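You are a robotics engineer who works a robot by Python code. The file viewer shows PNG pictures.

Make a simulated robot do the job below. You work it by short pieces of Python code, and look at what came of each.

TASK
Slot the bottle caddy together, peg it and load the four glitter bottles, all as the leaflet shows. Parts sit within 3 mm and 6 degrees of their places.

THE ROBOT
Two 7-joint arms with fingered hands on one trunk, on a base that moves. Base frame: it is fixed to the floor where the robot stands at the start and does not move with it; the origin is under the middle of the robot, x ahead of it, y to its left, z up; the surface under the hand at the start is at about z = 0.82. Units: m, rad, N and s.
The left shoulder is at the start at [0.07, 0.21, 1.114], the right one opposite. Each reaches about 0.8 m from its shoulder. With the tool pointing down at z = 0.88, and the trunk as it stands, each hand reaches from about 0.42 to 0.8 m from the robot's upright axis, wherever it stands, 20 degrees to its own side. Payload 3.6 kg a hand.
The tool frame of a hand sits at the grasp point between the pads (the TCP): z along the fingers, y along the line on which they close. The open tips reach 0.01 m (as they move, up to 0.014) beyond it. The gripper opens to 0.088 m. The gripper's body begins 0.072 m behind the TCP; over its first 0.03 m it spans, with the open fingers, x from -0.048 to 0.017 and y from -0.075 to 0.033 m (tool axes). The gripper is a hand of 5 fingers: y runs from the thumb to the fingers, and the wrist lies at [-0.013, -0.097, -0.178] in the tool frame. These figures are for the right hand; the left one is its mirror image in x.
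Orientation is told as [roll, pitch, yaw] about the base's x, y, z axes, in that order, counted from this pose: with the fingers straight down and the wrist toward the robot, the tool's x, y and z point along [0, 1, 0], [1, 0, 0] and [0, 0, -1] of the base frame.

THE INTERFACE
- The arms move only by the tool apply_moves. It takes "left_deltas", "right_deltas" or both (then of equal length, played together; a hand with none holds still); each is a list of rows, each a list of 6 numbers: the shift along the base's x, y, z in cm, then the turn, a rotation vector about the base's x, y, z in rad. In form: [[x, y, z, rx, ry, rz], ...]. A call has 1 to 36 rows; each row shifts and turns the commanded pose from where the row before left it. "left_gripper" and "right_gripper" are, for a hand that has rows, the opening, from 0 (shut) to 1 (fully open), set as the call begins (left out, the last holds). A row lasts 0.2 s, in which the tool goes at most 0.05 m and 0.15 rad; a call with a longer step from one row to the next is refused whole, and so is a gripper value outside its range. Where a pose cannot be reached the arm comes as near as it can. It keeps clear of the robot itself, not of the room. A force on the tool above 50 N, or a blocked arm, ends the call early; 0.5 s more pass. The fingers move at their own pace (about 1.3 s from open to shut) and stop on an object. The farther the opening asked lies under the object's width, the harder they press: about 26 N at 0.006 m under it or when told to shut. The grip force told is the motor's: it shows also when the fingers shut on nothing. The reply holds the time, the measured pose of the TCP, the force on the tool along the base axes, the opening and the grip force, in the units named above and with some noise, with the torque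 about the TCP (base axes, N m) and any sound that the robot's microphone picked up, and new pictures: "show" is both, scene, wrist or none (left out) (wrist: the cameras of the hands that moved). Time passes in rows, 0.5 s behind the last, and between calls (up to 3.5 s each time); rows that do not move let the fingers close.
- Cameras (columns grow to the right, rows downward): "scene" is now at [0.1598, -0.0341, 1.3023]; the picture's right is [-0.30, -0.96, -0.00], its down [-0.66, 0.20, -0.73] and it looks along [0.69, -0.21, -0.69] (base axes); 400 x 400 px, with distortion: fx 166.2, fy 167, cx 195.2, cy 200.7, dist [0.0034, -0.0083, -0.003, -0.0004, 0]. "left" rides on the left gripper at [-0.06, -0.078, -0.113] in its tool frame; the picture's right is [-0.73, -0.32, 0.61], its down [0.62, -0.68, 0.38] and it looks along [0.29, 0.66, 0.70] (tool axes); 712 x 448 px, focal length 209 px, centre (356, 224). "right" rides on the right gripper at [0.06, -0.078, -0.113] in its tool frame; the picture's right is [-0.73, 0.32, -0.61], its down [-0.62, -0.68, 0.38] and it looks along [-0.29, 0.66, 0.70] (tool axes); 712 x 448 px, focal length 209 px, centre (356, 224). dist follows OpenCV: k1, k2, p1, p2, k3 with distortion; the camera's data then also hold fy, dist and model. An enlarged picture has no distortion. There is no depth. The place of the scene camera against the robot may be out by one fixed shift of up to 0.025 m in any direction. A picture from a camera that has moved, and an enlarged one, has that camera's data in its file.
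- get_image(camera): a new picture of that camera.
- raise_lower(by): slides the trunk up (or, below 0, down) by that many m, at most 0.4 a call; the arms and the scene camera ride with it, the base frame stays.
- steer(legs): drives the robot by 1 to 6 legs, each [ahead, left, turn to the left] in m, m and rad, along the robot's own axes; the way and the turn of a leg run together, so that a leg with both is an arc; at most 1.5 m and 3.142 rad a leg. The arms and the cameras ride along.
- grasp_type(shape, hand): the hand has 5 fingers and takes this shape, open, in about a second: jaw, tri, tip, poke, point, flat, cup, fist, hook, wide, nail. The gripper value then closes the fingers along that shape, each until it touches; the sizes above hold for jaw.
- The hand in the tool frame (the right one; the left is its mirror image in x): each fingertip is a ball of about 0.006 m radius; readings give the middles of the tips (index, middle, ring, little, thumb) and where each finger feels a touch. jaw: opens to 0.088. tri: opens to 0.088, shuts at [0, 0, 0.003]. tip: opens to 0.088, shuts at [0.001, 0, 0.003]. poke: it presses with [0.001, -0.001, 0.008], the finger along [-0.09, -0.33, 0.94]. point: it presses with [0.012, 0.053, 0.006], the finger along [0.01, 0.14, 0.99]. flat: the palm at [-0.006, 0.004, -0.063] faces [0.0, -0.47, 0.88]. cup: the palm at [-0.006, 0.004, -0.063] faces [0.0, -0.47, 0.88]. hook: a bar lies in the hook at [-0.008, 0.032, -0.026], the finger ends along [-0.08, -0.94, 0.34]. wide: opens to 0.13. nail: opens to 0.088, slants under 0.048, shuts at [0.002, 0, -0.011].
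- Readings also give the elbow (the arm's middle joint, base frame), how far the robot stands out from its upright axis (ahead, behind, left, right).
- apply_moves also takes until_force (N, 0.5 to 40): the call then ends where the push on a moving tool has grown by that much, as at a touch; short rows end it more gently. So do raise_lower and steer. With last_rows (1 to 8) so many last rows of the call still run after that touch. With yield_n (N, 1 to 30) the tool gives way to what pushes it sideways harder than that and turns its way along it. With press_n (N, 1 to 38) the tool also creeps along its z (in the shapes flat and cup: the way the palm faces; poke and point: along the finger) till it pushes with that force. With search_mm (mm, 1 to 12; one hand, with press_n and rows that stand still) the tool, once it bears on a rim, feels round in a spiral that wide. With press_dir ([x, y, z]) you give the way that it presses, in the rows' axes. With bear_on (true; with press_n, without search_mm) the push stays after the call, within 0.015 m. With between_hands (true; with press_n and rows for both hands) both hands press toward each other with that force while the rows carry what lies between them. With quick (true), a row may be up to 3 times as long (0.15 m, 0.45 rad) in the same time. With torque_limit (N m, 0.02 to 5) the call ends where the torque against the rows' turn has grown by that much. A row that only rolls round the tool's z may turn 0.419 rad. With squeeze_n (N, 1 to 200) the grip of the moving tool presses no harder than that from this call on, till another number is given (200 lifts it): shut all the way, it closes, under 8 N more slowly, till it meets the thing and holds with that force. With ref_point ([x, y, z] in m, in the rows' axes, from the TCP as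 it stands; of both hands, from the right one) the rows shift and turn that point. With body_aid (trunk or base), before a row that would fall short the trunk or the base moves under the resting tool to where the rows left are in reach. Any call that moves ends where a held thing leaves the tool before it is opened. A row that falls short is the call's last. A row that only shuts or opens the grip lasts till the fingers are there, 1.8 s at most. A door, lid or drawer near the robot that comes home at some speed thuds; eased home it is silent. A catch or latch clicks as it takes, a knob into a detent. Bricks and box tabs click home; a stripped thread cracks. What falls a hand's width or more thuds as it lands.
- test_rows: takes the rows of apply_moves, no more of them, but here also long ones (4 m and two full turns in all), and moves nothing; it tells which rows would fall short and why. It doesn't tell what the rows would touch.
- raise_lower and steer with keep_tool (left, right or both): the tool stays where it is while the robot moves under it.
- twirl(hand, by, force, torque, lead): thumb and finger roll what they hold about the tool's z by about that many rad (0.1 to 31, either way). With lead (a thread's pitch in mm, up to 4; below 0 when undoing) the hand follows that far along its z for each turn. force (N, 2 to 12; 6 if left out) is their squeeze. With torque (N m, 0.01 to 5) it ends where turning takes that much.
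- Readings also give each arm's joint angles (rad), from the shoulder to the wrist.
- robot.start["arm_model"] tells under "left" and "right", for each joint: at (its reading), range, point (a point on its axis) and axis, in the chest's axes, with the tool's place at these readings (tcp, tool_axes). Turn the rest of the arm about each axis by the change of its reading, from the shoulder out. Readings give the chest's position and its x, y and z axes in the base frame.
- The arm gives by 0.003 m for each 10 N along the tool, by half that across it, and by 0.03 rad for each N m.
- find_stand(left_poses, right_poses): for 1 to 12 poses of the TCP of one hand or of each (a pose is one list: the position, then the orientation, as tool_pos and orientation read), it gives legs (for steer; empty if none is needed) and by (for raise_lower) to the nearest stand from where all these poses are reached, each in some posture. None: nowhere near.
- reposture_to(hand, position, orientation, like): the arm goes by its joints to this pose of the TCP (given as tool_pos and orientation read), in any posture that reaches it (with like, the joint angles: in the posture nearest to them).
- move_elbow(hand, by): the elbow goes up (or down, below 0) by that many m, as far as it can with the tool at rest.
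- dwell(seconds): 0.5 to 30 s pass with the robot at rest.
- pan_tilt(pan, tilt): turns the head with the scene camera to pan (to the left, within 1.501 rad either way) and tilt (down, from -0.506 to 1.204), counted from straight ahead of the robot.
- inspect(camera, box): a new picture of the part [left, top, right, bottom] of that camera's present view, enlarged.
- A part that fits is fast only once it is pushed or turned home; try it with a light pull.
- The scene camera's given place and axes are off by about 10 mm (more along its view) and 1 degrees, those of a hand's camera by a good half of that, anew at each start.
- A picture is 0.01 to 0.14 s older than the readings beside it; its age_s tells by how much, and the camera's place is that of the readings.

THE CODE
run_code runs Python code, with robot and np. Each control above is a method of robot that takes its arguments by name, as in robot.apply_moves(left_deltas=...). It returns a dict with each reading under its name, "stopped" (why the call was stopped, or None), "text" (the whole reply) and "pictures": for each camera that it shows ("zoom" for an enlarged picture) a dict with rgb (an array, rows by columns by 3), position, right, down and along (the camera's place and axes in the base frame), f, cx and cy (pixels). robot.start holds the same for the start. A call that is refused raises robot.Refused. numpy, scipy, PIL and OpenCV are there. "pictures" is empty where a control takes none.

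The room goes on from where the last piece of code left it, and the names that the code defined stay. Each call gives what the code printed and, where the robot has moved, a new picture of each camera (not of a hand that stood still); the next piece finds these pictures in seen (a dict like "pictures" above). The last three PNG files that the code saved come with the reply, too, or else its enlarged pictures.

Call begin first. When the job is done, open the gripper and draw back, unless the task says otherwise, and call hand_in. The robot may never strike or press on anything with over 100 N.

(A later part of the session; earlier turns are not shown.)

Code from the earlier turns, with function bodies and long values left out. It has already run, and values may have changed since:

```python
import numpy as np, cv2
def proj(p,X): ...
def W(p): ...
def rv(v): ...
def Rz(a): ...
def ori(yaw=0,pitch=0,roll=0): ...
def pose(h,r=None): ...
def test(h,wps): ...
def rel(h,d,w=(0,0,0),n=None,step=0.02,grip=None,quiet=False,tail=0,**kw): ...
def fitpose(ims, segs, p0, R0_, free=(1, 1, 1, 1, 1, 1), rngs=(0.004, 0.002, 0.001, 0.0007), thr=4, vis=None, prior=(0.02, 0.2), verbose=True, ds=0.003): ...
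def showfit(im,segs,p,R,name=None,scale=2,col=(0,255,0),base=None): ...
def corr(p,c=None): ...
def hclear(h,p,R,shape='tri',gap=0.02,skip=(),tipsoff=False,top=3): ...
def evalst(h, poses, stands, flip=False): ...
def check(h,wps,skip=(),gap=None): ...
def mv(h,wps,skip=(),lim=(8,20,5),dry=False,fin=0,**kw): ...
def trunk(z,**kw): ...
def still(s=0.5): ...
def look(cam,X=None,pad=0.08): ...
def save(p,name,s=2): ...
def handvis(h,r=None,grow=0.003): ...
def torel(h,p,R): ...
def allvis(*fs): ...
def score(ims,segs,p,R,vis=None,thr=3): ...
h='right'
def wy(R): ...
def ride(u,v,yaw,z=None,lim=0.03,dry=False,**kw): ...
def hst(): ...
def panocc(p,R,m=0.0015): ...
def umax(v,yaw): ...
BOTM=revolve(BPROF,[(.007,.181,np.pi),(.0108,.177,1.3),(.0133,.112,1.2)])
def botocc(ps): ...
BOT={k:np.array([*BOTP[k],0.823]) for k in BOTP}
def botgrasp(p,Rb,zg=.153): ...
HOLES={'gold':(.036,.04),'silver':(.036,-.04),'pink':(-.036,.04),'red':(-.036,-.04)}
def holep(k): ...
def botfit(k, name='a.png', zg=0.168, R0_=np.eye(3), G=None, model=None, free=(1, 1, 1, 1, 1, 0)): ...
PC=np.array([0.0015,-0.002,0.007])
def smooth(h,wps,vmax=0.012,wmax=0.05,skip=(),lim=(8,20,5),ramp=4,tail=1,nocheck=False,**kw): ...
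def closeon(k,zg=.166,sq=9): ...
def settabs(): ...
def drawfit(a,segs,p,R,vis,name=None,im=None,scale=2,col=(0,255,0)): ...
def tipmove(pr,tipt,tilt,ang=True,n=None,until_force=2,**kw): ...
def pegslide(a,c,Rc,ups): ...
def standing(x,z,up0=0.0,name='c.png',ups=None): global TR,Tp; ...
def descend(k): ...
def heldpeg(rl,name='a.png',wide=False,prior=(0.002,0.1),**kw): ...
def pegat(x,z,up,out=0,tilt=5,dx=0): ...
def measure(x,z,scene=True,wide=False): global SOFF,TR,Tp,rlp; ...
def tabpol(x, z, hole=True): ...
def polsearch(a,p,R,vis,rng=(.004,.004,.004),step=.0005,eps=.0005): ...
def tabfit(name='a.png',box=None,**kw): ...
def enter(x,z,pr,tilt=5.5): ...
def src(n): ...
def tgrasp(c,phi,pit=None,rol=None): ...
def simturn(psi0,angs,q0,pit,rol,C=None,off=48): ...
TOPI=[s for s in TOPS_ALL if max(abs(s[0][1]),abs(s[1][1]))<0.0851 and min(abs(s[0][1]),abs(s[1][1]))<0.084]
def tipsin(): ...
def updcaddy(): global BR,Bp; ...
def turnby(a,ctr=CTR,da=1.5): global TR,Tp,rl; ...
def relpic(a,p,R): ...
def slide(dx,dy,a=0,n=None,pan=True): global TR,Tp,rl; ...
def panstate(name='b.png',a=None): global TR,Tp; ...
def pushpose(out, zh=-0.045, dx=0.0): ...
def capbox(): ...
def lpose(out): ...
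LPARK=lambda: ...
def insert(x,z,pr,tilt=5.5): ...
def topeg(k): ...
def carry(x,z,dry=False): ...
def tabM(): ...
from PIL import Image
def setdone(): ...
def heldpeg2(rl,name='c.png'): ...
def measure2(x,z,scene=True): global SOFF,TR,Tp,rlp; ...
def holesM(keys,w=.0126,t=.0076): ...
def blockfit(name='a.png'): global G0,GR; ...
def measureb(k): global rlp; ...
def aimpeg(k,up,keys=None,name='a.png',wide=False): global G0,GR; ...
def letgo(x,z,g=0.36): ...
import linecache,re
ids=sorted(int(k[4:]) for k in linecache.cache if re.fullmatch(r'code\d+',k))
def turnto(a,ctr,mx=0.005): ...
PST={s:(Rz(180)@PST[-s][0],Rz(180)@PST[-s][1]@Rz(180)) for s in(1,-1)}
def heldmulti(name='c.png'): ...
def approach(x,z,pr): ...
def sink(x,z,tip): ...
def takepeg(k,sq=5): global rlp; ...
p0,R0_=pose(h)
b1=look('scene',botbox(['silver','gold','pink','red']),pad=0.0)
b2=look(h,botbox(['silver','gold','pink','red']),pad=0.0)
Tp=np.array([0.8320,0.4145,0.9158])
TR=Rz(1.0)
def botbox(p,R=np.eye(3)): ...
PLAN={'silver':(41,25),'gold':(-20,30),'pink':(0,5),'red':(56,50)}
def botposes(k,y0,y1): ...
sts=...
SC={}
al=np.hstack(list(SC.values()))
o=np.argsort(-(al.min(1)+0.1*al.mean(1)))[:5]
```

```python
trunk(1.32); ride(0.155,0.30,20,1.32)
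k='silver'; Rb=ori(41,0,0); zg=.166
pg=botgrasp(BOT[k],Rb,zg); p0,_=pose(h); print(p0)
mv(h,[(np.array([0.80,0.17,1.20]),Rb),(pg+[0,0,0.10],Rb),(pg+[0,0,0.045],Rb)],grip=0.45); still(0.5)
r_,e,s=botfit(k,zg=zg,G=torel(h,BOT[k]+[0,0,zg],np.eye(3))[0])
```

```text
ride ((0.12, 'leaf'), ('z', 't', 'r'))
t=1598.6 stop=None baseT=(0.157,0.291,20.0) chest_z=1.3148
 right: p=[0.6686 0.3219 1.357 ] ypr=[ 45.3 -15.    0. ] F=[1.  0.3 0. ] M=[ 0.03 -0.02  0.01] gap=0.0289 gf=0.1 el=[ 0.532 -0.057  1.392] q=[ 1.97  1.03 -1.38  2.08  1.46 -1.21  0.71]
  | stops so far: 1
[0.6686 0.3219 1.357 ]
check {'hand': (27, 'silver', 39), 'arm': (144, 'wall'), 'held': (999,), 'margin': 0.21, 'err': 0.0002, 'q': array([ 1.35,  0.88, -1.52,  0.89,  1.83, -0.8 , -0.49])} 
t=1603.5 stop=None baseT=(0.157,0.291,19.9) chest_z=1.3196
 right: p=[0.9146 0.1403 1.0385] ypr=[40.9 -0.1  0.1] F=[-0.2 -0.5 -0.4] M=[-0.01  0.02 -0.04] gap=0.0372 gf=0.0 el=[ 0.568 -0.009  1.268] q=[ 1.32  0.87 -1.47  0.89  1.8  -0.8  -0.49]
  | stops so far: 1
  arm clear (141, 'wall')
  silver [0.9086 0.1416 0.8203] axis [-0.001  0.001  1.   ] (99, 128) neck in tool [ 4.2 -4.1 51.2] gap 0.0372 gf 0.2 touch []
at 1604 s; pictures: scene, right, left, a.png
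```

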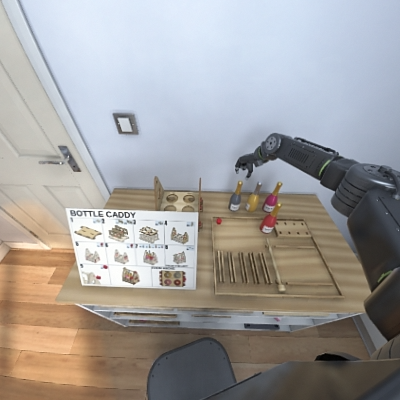

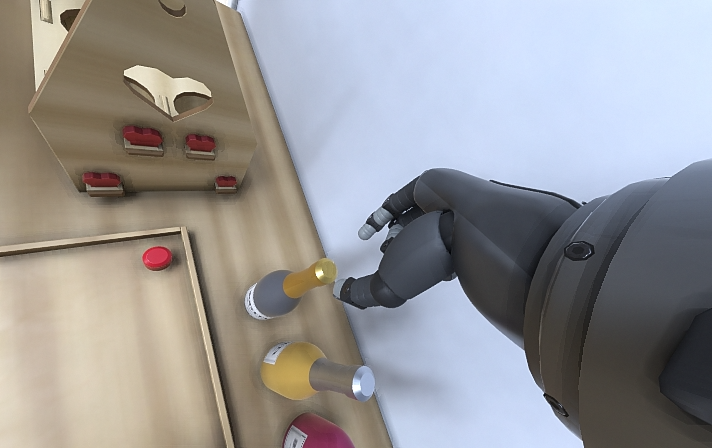

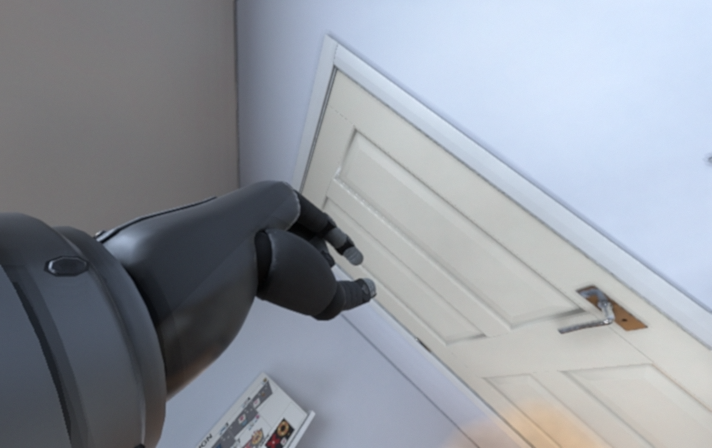

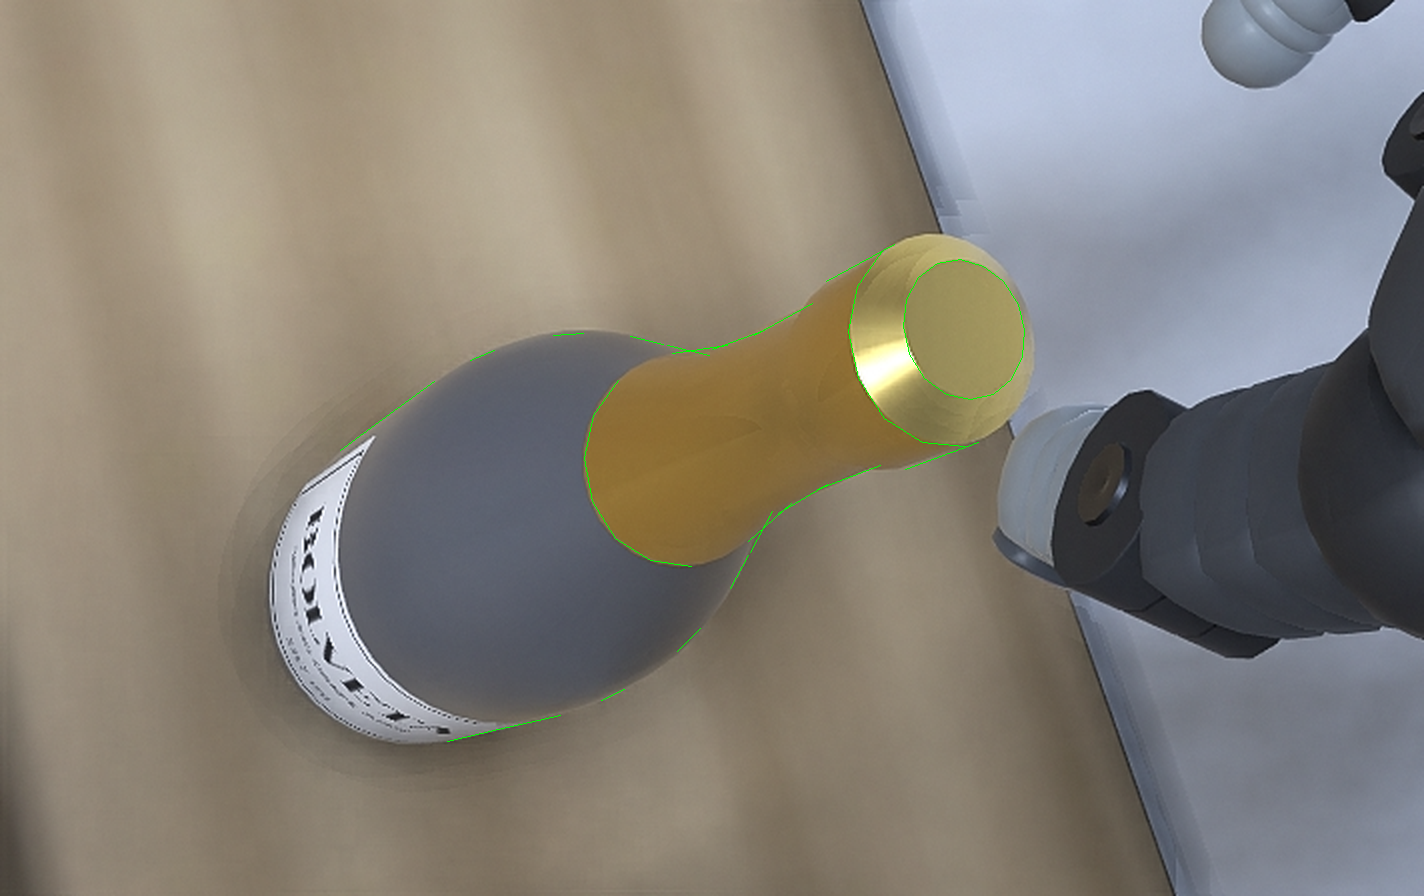

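```python
import cv2
from PIL import ImageDraw
def unwrap(a,p,R=np.eye(3),name='b.png',t0=90,t1=290):
    th=np.radians(np.arange(t0,t1,0.15)); zz=np.arange(0.05,0.0,-0.0001)
    X=np.stack([0.0268*np.cos(th)[None]+0*zz[:,None],0.0268*np.sin(th)[None]+0*zz[:,None],zz[:,None]+0*th[None]],-1).reshape(-1,3)@R.T+p
    Xw=X@np.array([W(e_) for e_ in np.eye(3)]); q=np.array(proj(corr(a),Xw)).reshape(len(zz),len(th),2).astype(np.float32)
    im=Image.fromarray(cv2.remap(a['rgb'],q[...,0],q[...,1],cv2.INTER_CUBIC)); d=ImageDraw.Draw(im)
    for t in range(int(np.ceil(t0/10)*10),t1,10): x_=(t-t0)/0.15; d.line([x_,0,x_,25],fill=(0,255,0)); d.text((x_+2,25),str(t),fill=(0,255,0))
    if name: im.save(name)
    return im
a=look(h,botbox(BOT[k]),pad=0.04); unwrap(a,BOT[k])
mv(h,(botgrasp(BOT[k],Rb,zg),Rb),skip=(k,),step=0.008,until_force=2.5)
r_,ok=closeon(k,zg,9); print(ok)
```

```text
check {'hand': (52, 'gold', 17), 'arm': (137, 'gold'), 'held': (999,), 'margin': 0.62, 'err': 0.0002, 'q': array([ 1.23,  0.83, -1.45,  0.82,  1.83, -0.74, -0.56])} 
t=1606.3 stop=None baseT=(0.157,0.291,19.9) chest_z=1.3196
 right: p=[0.9121 0.1434 0.9925] ypr=[40.9 -0.1  0.1] F=[ 0.5  0.7 -0.2] M=[-0.    0.03 -0.03] gap=0.0372 gf=0.1 el=[0.57  0.006 1.245] q=[ 1.22  0.82 -1.43  0.82  1.82 -0.74 -0.56]
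  | stops so far: 1
  arm clear (136, 'gold')
  silver [0.9079 0.1411 0.8216] axis [-0.004  0.     1.   ] (75, 105) neck in tool [ 1.6 -3.7  5.5] gap 0.0372 gf 0.1 touch []
  silver [0.9082 0.1423 0.8209] axis [-0.001  0.001  1.   ] (80, 110) neck in tool [ 0.8 -1.7  7.2] gap 0.0372 gf 0.0 touch []
  silver [0.9082 0.1419 0.8211] axis [-0.01  -0.002  1.   ] (80, 109) neck in tool [ 1.4 -3.2  6.8] gap 0.0136 gf 9.0 touch [[1.3, 7.8, 3.9], [0.9, -12.8, 1.4]]
  hand [0.9093 0.1417 0.9982] [40.9 -0.1  0.1] F [ 0.08  0.11 -3.48] 
  silver [0.9068 0.1424 0.823 ] axis [ 0.002 -0.009  1.   ] (77, 109) neck in tool [ 1.3 -3.1  7.5] gap 0.0122 gf 9.6 touch [[0.7, 8.3, 3.8], [1.6, -12.4, 2.5]]
  silver [0.9049 0.1432 0.8232] axis [ 0.007 -0.01   1.   ] (77, 110) neck in tool [ 2.4 -3.4  7.2] gap 0.0118 gf 9.0 touch [[1.5, 8.4, 4.1], [2.3, -12.4, 3.0]]
True
at 1615 s; pictures: scene, right, b.png, a.png
```

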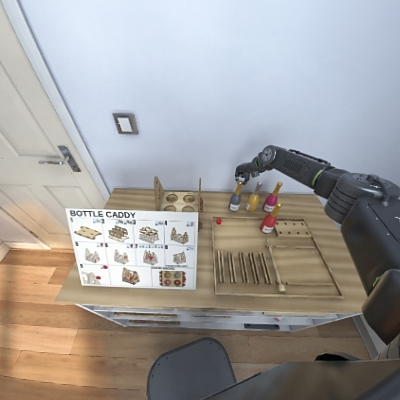

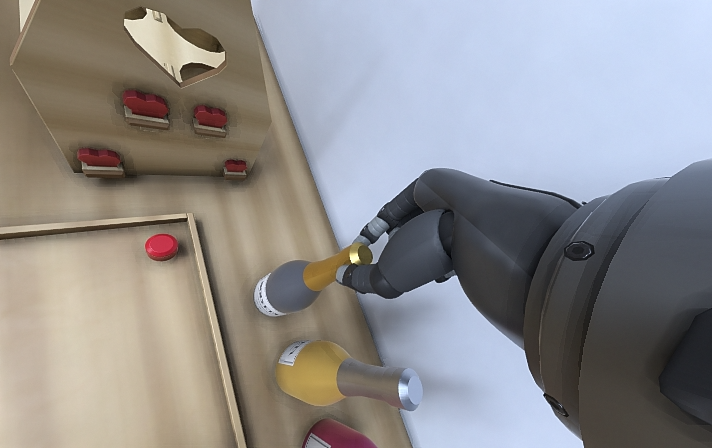

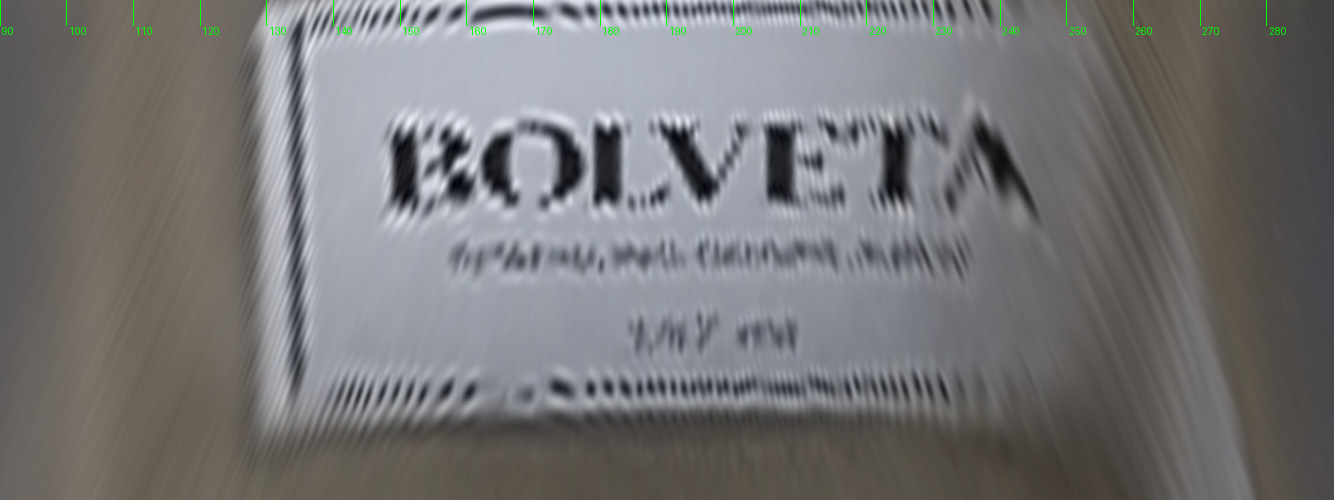

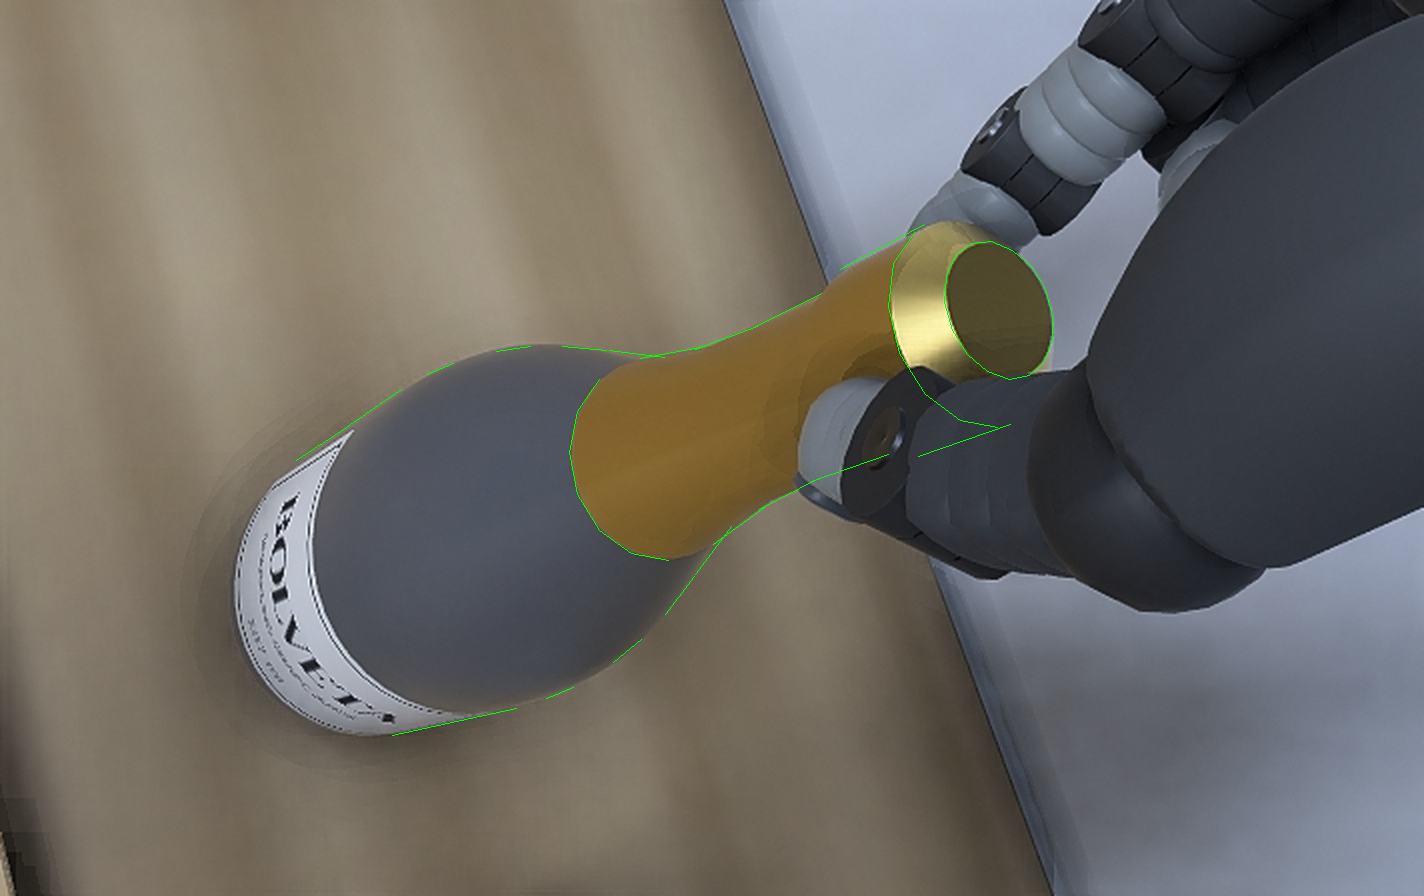

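```python
for i in range(3):
    still(2.5); r_,e,s=botfit(k,zg=zg)
```

```text
silver [0.9041 0.1413 0.823 ] axis [ 0.018 -0.002  1.   ] (83, 110) neck in tool [ 1.3 -2.9  7.4] gap 0.0119 gf 9.1 touch [[1.6, 8.3, 4.4], [0.3, -11.7, 1.5]]
  silver [0.9041 0.1421 0.8231] axis [ 0.016 -0.005  1.   ] (87, 110) neck in tool [ 1.8 -3.2  7.3] gap 0.0119 gf 8.1 touch [[0.5, 8.0, 3.2], [1.4, -13.2, 2.9]]
  silver [0.905  0.1416 0.823 ] axis [ 0.012 -0.003  1.   ] (81, 109) neck in tool [ 1.4 -3.1  7.4] gap 0.0119 gf 9.1 touch [[0.1, 8.1, 4.4], [1.0, -12.0, 2.3]]
at 1623 s; pictures: scene, a.png
```

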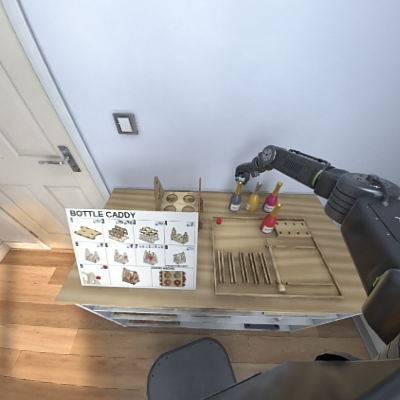

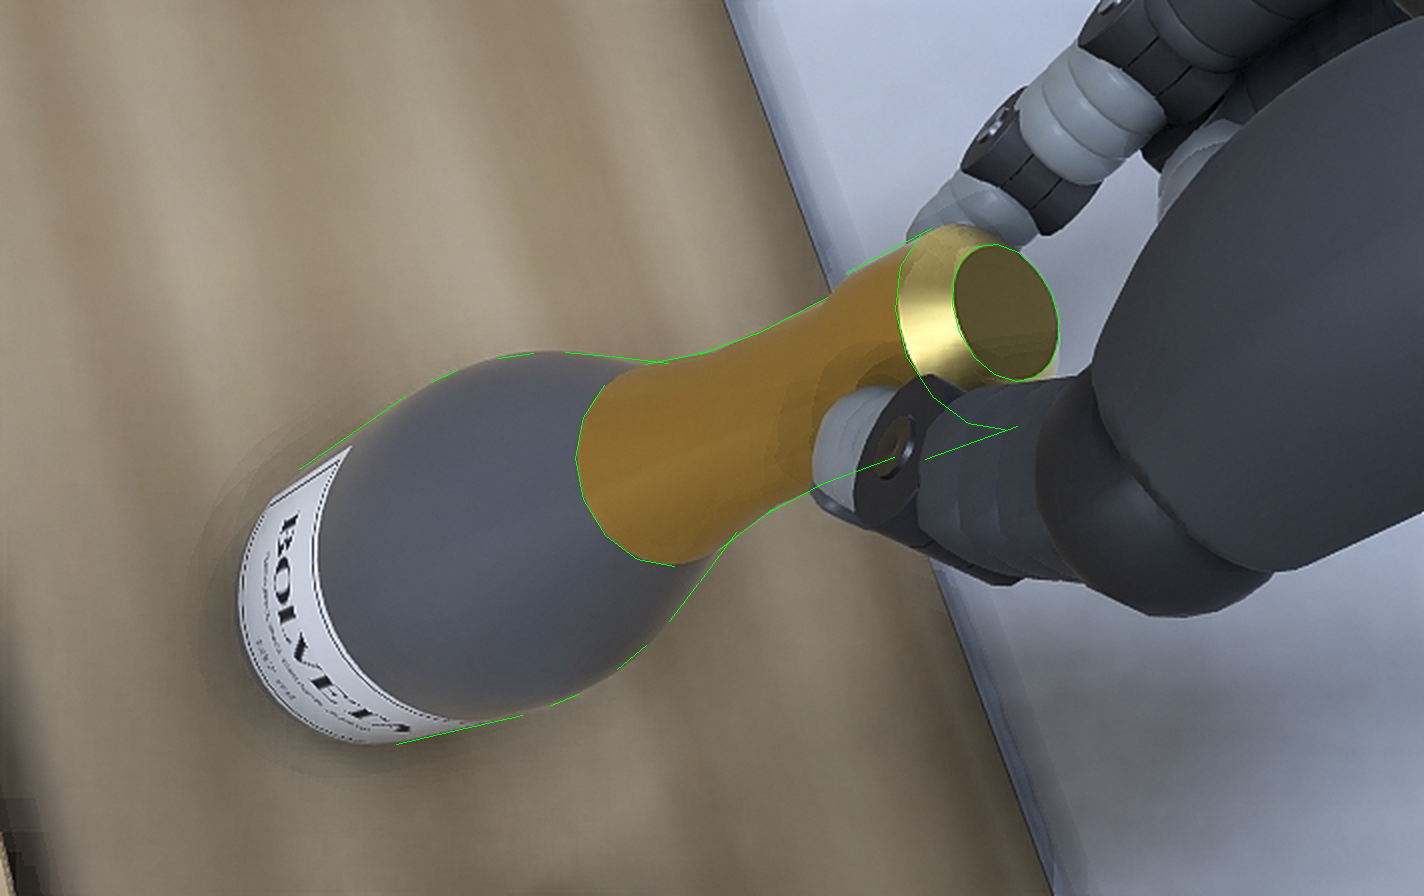

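```python
def overhole(k,R1,up):
    return holep(k)+[0,0,0.076+up+zg]-R1@PC
def carrybot(k,y1,rol=0,dry=False):
    R1=ori(y1,0,rol); p0,R0_=pose(h); b=overhole(k,R1,0.03)
    if HOLES[k][0]>0: wps=[(p0+[0,0,0.02],R0_),(np.array([0.925,0.225,1.03]),R1),(np.array([0.932,0.255,1.165]),R1),(np.array([0.932,0.372,1.165]),R1),(np.r_[b[:2],1.15],R1),(b,R1)]
    else: wps=[(p0+[0,0,0.035],R0_),(np.array([0.77,0.14,1.05]),R1),(np.array([0.735,0.245,1.165]),R1),(np.array([0.735,0.372,1.165]),R1),(np.r_[b[:2],1.15],R1),(b,R1)]
    if dry: print(check(h,wps)); return wps
    smooth(h,wps,lim=(8,20,8))
wps=carrybot(k,24,dry=True); print(test(h,wps)[:200])
```

```text
{'hand': (48, 'wall', 34), 'arm': (136, 'wall'), 'held': (13, 'ER'), 'margin': 0.42, 'err': 0.0002, 'q': array([ 1.61,  0.52, -1.71,  1.17,  1.24, -0.95,  0.72])}
every row is in reach
right fingertips at the last pose, as now bent (base frame): [[0.96, -0.011, 1.119], [0.947, -0.019, 1.172], [0.945, -0.033, 1.178], [0.945, -0.043, 1.182], [0.931, -0.011, 1.12]
at 1623 s; pictures: scene
```

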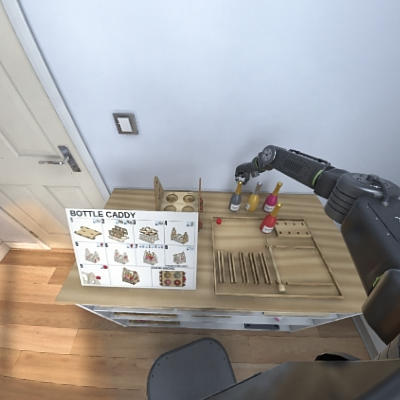

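```python
def carrybot(k,y1,rol=0,dry=False):
    R1=ori(y1,0,rol); p0,R0_=pose(h); b=overhole(k,R1,0.025)-[0,0.15*HOLES[k][1],0]
    if HOLES[k][0]>0: wps=[(p0+[0,0,0.02],R0_),(np.array([0.925,0.225,1.03]),R1),(np.array([0.932,0.255,1.165]),R1),(np.array([0.932,0.39,1.165]),R1),(np.r_[b[:2],1.15],R1),(b,R1)]
    else: wps=[(p0+[0,0,0.035],R0_),(np.array([0.77,0.14,1.05]),R1),(np.array([0.735,0.245,1.165]),R1),(np.array([0.735,0.39,1.165]),R1),(np.r_[b[:2],1.15],R1),(b,R1)]
    if dry: print(check(h,wps)); return wps
    smooth(h,wps,lim=(8,20,8))
carrybot(k,24); still(1.0); hst()
r_,e,s=botfit(k,zg=zg)
a=look(h,np.array([Tp+TR@[x_,y_,z_] for x_ in(-.08,.08) for y_ in(-.085,.085) for z_ in(0,0.05)]),pad=0.02)
im=showfit(a,TOPI,Tp,TR,'b.png'); showfit(a,BOTM,BOT[k],np.eye(3),'b.png',base=im)
b=look('scene',np.array([Tp+TR@[x_,y_,z_] for x_ in(-.08,.08) for y_ in(-.095,.095) for z_ in(0,0.1)]),pad=0.0); save(b,'c.png',3)
```

```text
check {'hand': (47, 'wall', 34), 'arm': (136, 'wall'), 'held': (13, 'ER'), 'margin': 0.42, 'err': 0.0002, 'q': array([ 1.6 ,  0.5 , -1.71,  1.15,  1.24, -0.94,  0.72])} 
  hand [0.8705 0.3813 1.1175] [24.2  0.3 -0.2] F [-0.01 -0.06 -3.56] 
  silver [0.8664 0.3804 0.9389] axis [0.017 0.003 1.   ] (80, 108) neck in tool [ 1.6 -3.  12.7] gap 0.0116 gf 9.4 touch [[1.2, 7.7, 4.4], [2.1, -11.7, 3.4]]
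at 1640 s; pictures: scene, right, a.png, b.png, c.png
```

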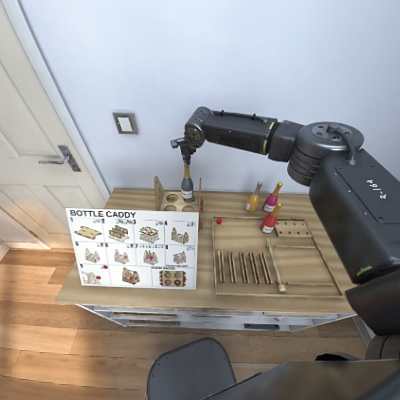

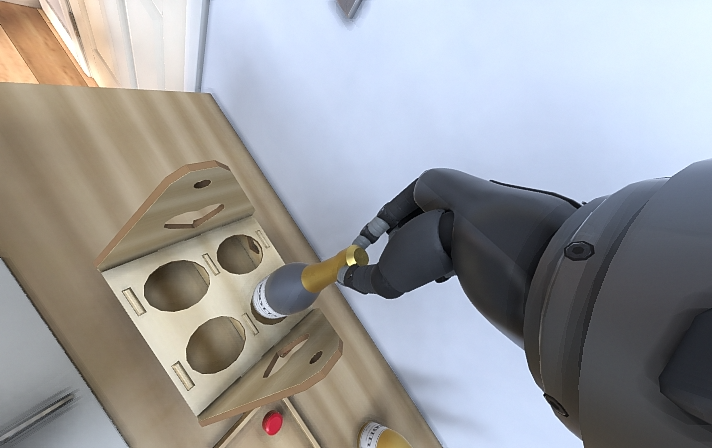

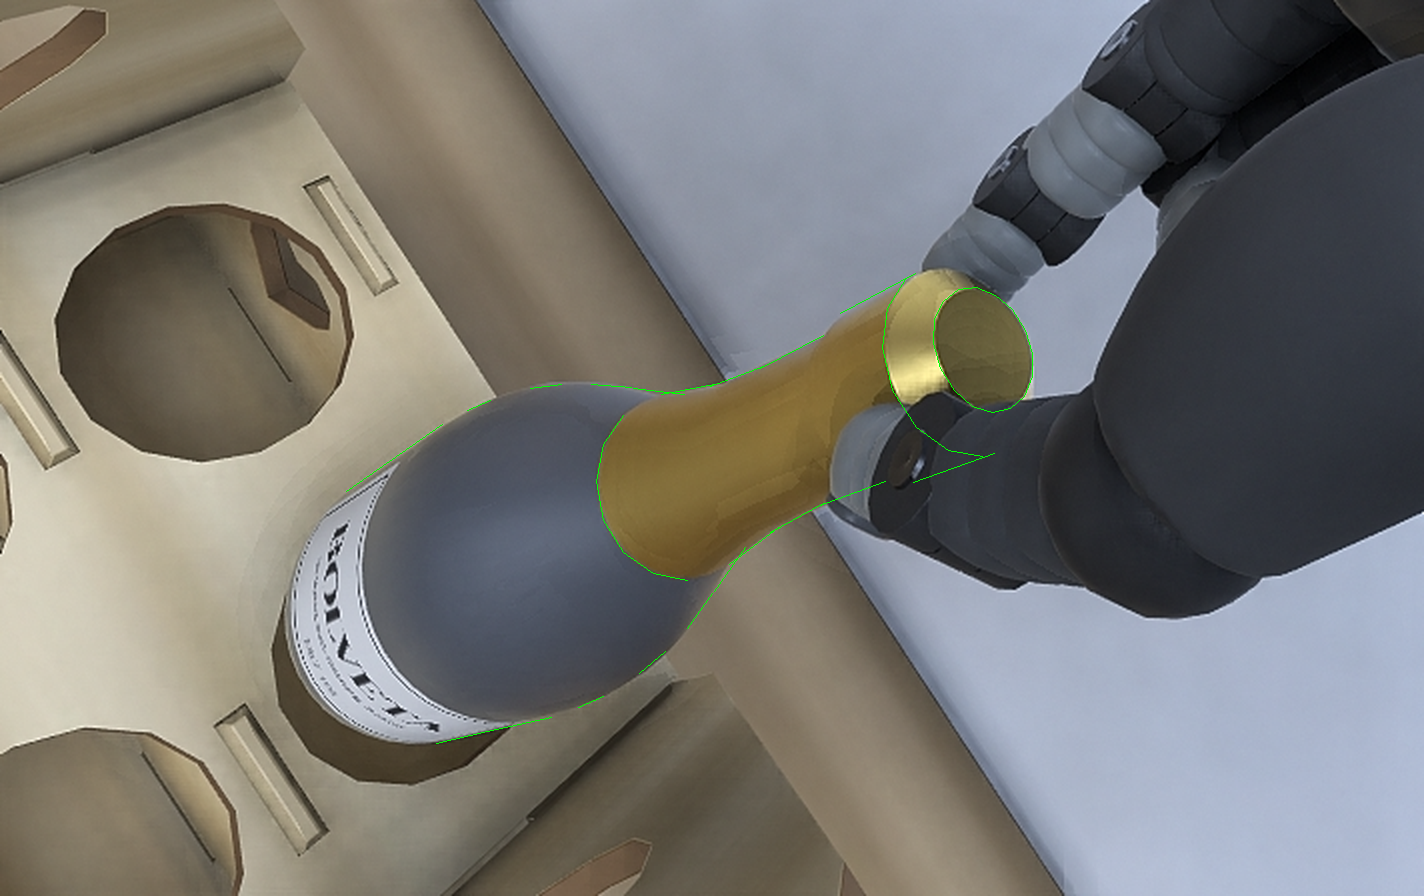

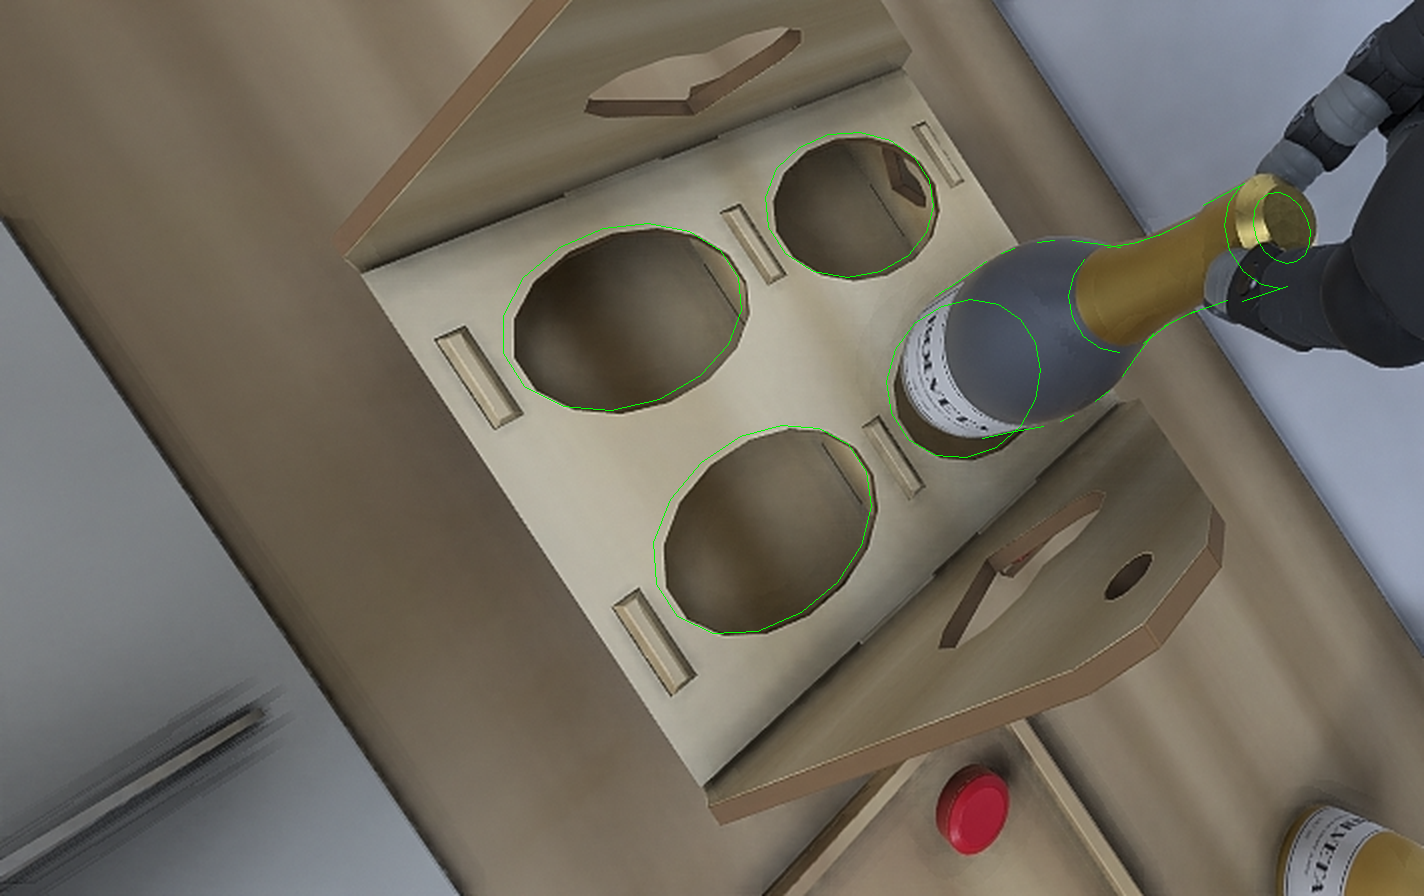

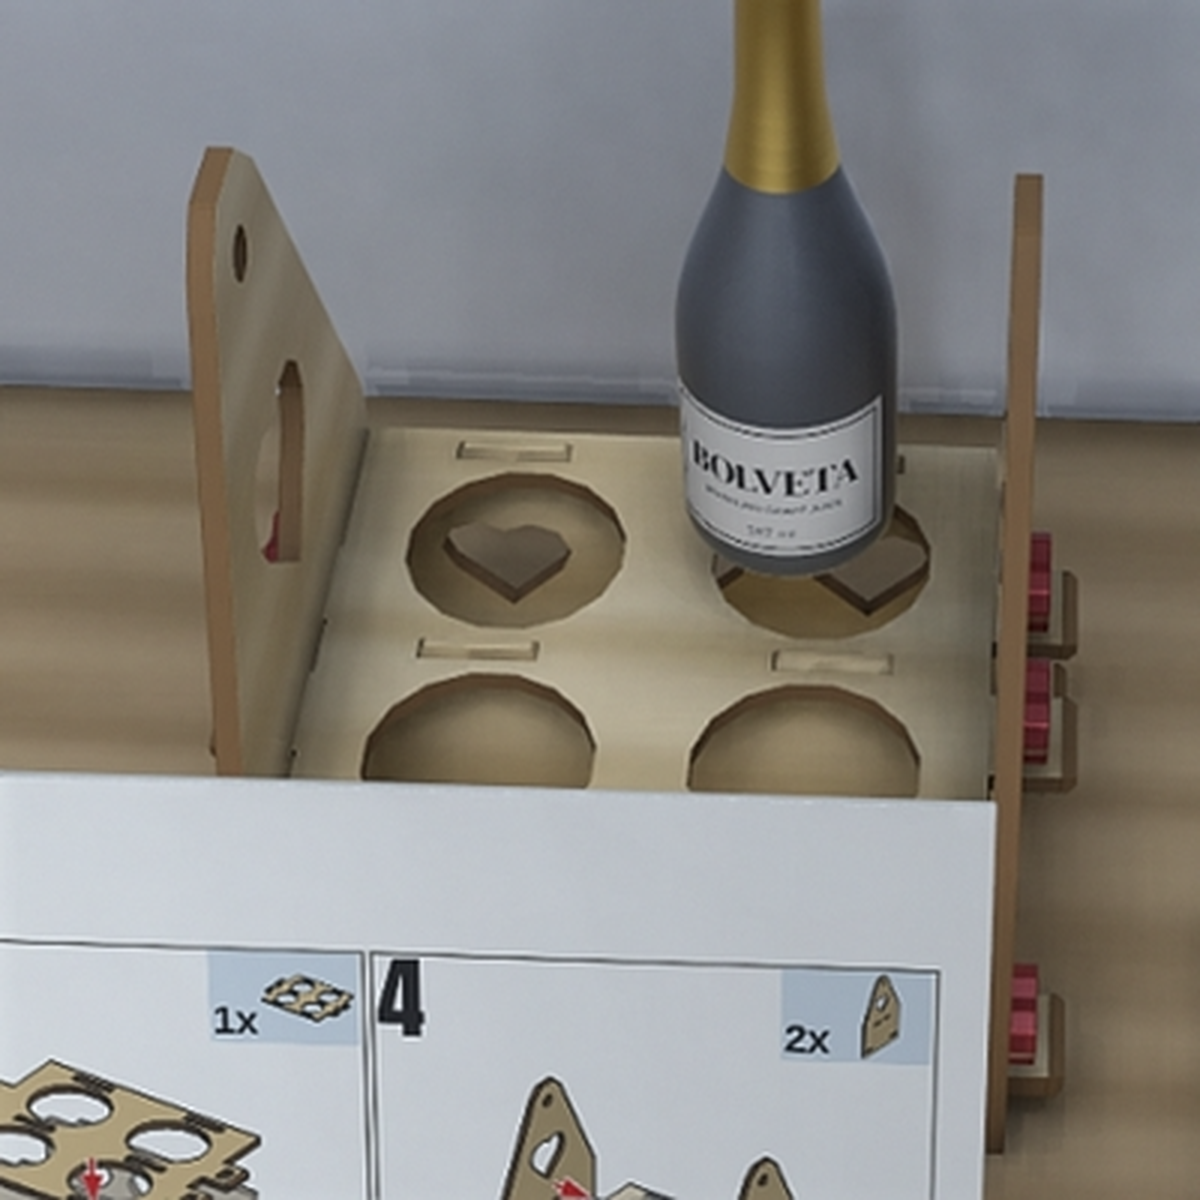

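```python
def topfit(k,a=None,name='b.png'):
    global Tp,TR
    a=a or look(h,np.array([Tp+TR@[x_,y_,z_] for x_ in(-.08,.08) for y_ in(-.085,.085) for z_ in(0,0.05)]),pad=0.02)
    vis=allvis(botocc([BOT[j] for j in BOT]),handvis(h),panocc(Tp+TR@PST[1][0],TR),panocc(Tp+TR@PST[-1][0],TR))
    p,R=fitpose([a],TOPI,Tp,TR,vis=vis,verbose=False,ds=0.002,rngs=(.005,.003,.0015,.001),free=(1,1,1,0,0,1),prior=(0.01,0.02)); s=score([a],TOPI,p,R,vis,3)
    if name: drawfit(a,TOPI,p,R,vis,name)
    print('  top',s,p.round(4),wy(R)[0]); assert s[0]>0.6*s[1] and np.linalg.norm(p-Tp)<0.008
    Tp,TR=p,Rz(wy(R)[0]); return a
def holeerr(k): 
    d=Tp+TR@[HOLES[k][0],HOLES[k][1],0]-BOT[k]; print('  to hole mm',(d*1000).round(1)); return d
topfit(k,a); d=holeerr(k)
smooth(h,(pose(h)[0]+d+[0,0,0.0037+0.004],None),vmax=0.004,nocheck=True,tail=2)
r_,e,s=botfit(k,zg=zg,G=e); d=holeerr(k)
if np.hypot(d[0],d[1])<0.004:
    smooth(h,(pose(h)[0]+[d[0],d[1],-0.002],None),vmax=0.002,nocheck=True,tail=1,ramp=2)
    r=rel(h,[0,0,-0.022],n=11,tail=1,quiet=True,until_force=2.2); hst()
    r_,e,s=botfit(k,zg=zg,G=e); d=holeerr(k)
```

```text
top (161, 161) [0.8334 0.4121 0.9152] 0.95
  to hole mm [  3.7  -7.7 -23.7]
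  silver [0.8681 0.3726 0.9227] axis [0.017 0.004 1.   ] (75, 110) neck in tool [ 1.7 -3.2 12.4] gap 0.0115 gf 9.4 touch [[1.1, 7.7, 3.6], [0.6, -11.6, 3.6]]
  to hole mm [ 2.   0.1 -7.6]
  hand [0.876  0.3725 1.0772] [24.2  0.3 -0.2] F [ 0.02 -0.54 -3.2 ] 
  silver [0.8677 0.374  0.8975] axis [ 0.034 -0.002  0.999] (81, 113) neck in tool [ 1.3 -3.3 12.4] gap 0.0121 gf 9.0 touch [[1.5, 8.3, 3.2], [1.9, -12.5, 2.7]]
  to hole mm [ 2.4 -1.4 17.7]
at 1646 s; pictures: scene, right, b.png, a.png
```

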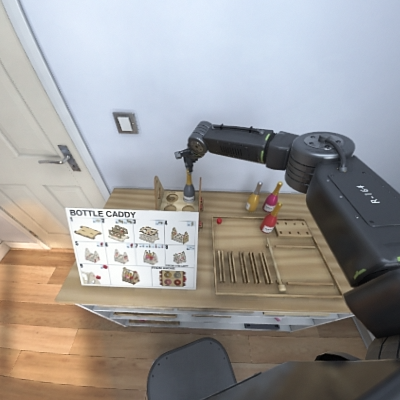

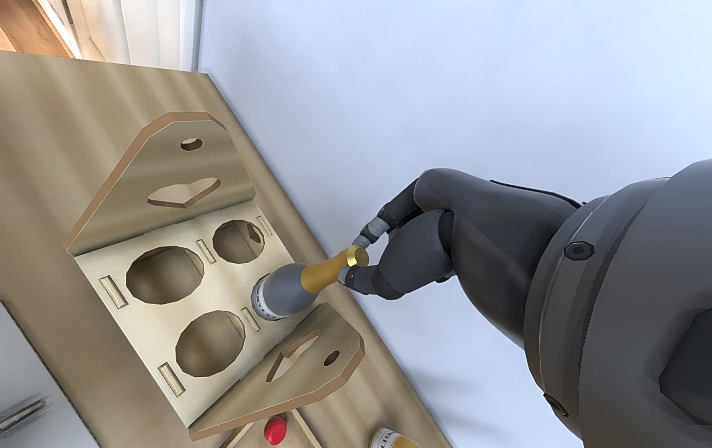

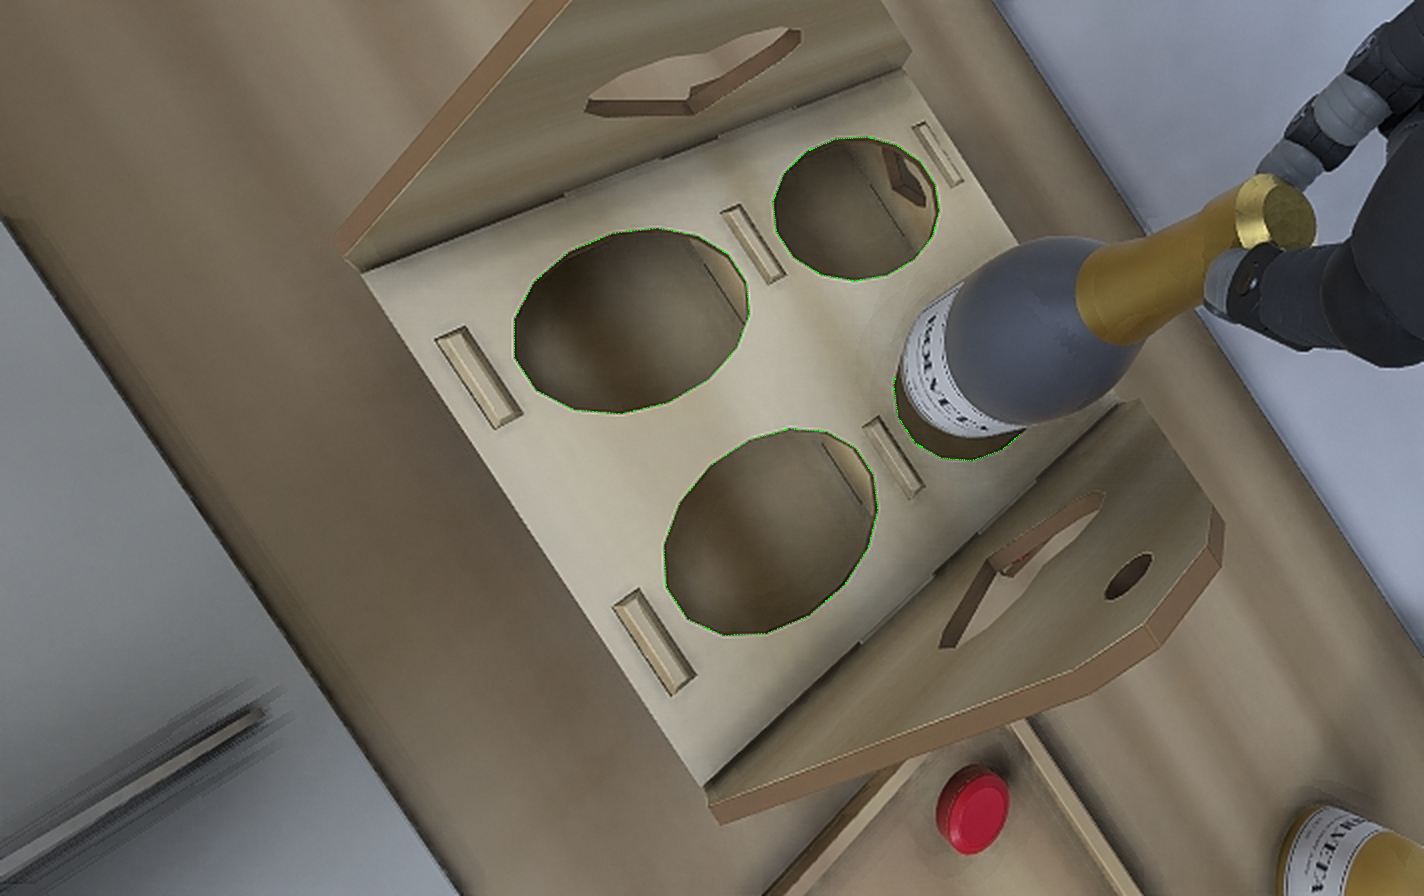

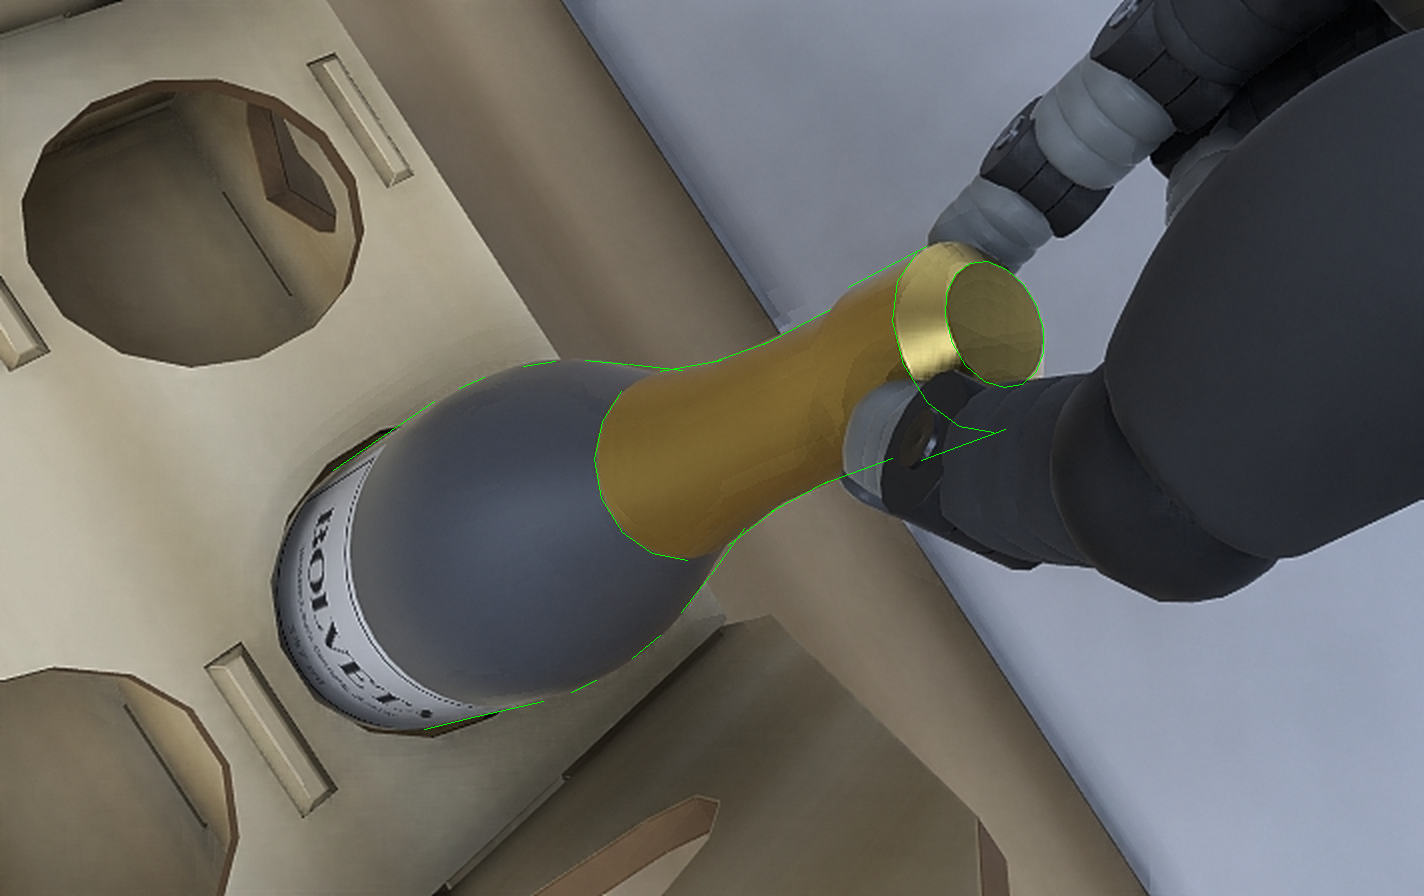

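```python
def upright(k,r_,e,dyaw=0,dz=0,gain=0.6):
    # bring the neck over the hole's middle and the axis toward the vertical
    p,R=pose(h); ax=R@r_[1][:,2]; neck=BOT[k]+ax*zg; hc=Tp+TR@[HOLES[k][0],HOLES[k][1],0]
    Rn=Rz(dyaw)@rv(gain*np.cross(ax,[0,0,1]))@R
    pn=p+R@e+np.r_[(hc-neck)[:2],dz]-Rn@e
    smooth(h,(pn,Rn),vmax=0.005,wmax=0.02,nocheck=True,tail=2,until_force=3)
upright(k,r_,e,3.4,-0.02); hst(); r_,e,s=botfit(k,zg=zg,G=e); d=holeerr(k)
print(hclear(h,pose(h)[0]+[0,0,-0.036],pose(h)[1],'tip',0.035))
```

```text
hand [0.8735 0.3729 1.0574] [27.5 -0.6 -0.9] F [ 0.34  0.05 -3.55] 
  silver [0.8668 0.3744 0.8764] axis [ 0.021 -0.009  1.   ] (88, 113) neck in tool [ 1.  -2.5 14. ] gap 0.012 gf 9.4 touch [[0.7, 7.8, 4.3], [1.5, -12.1, 3.3]]
  to hole mm [ 3.2 -1.8 38.8]
[(21, 'ER', 17), (84, 'pin2', 39), (88, 'pin3', 39)]
at 1648 s; pictures: scene, right, a.png
```

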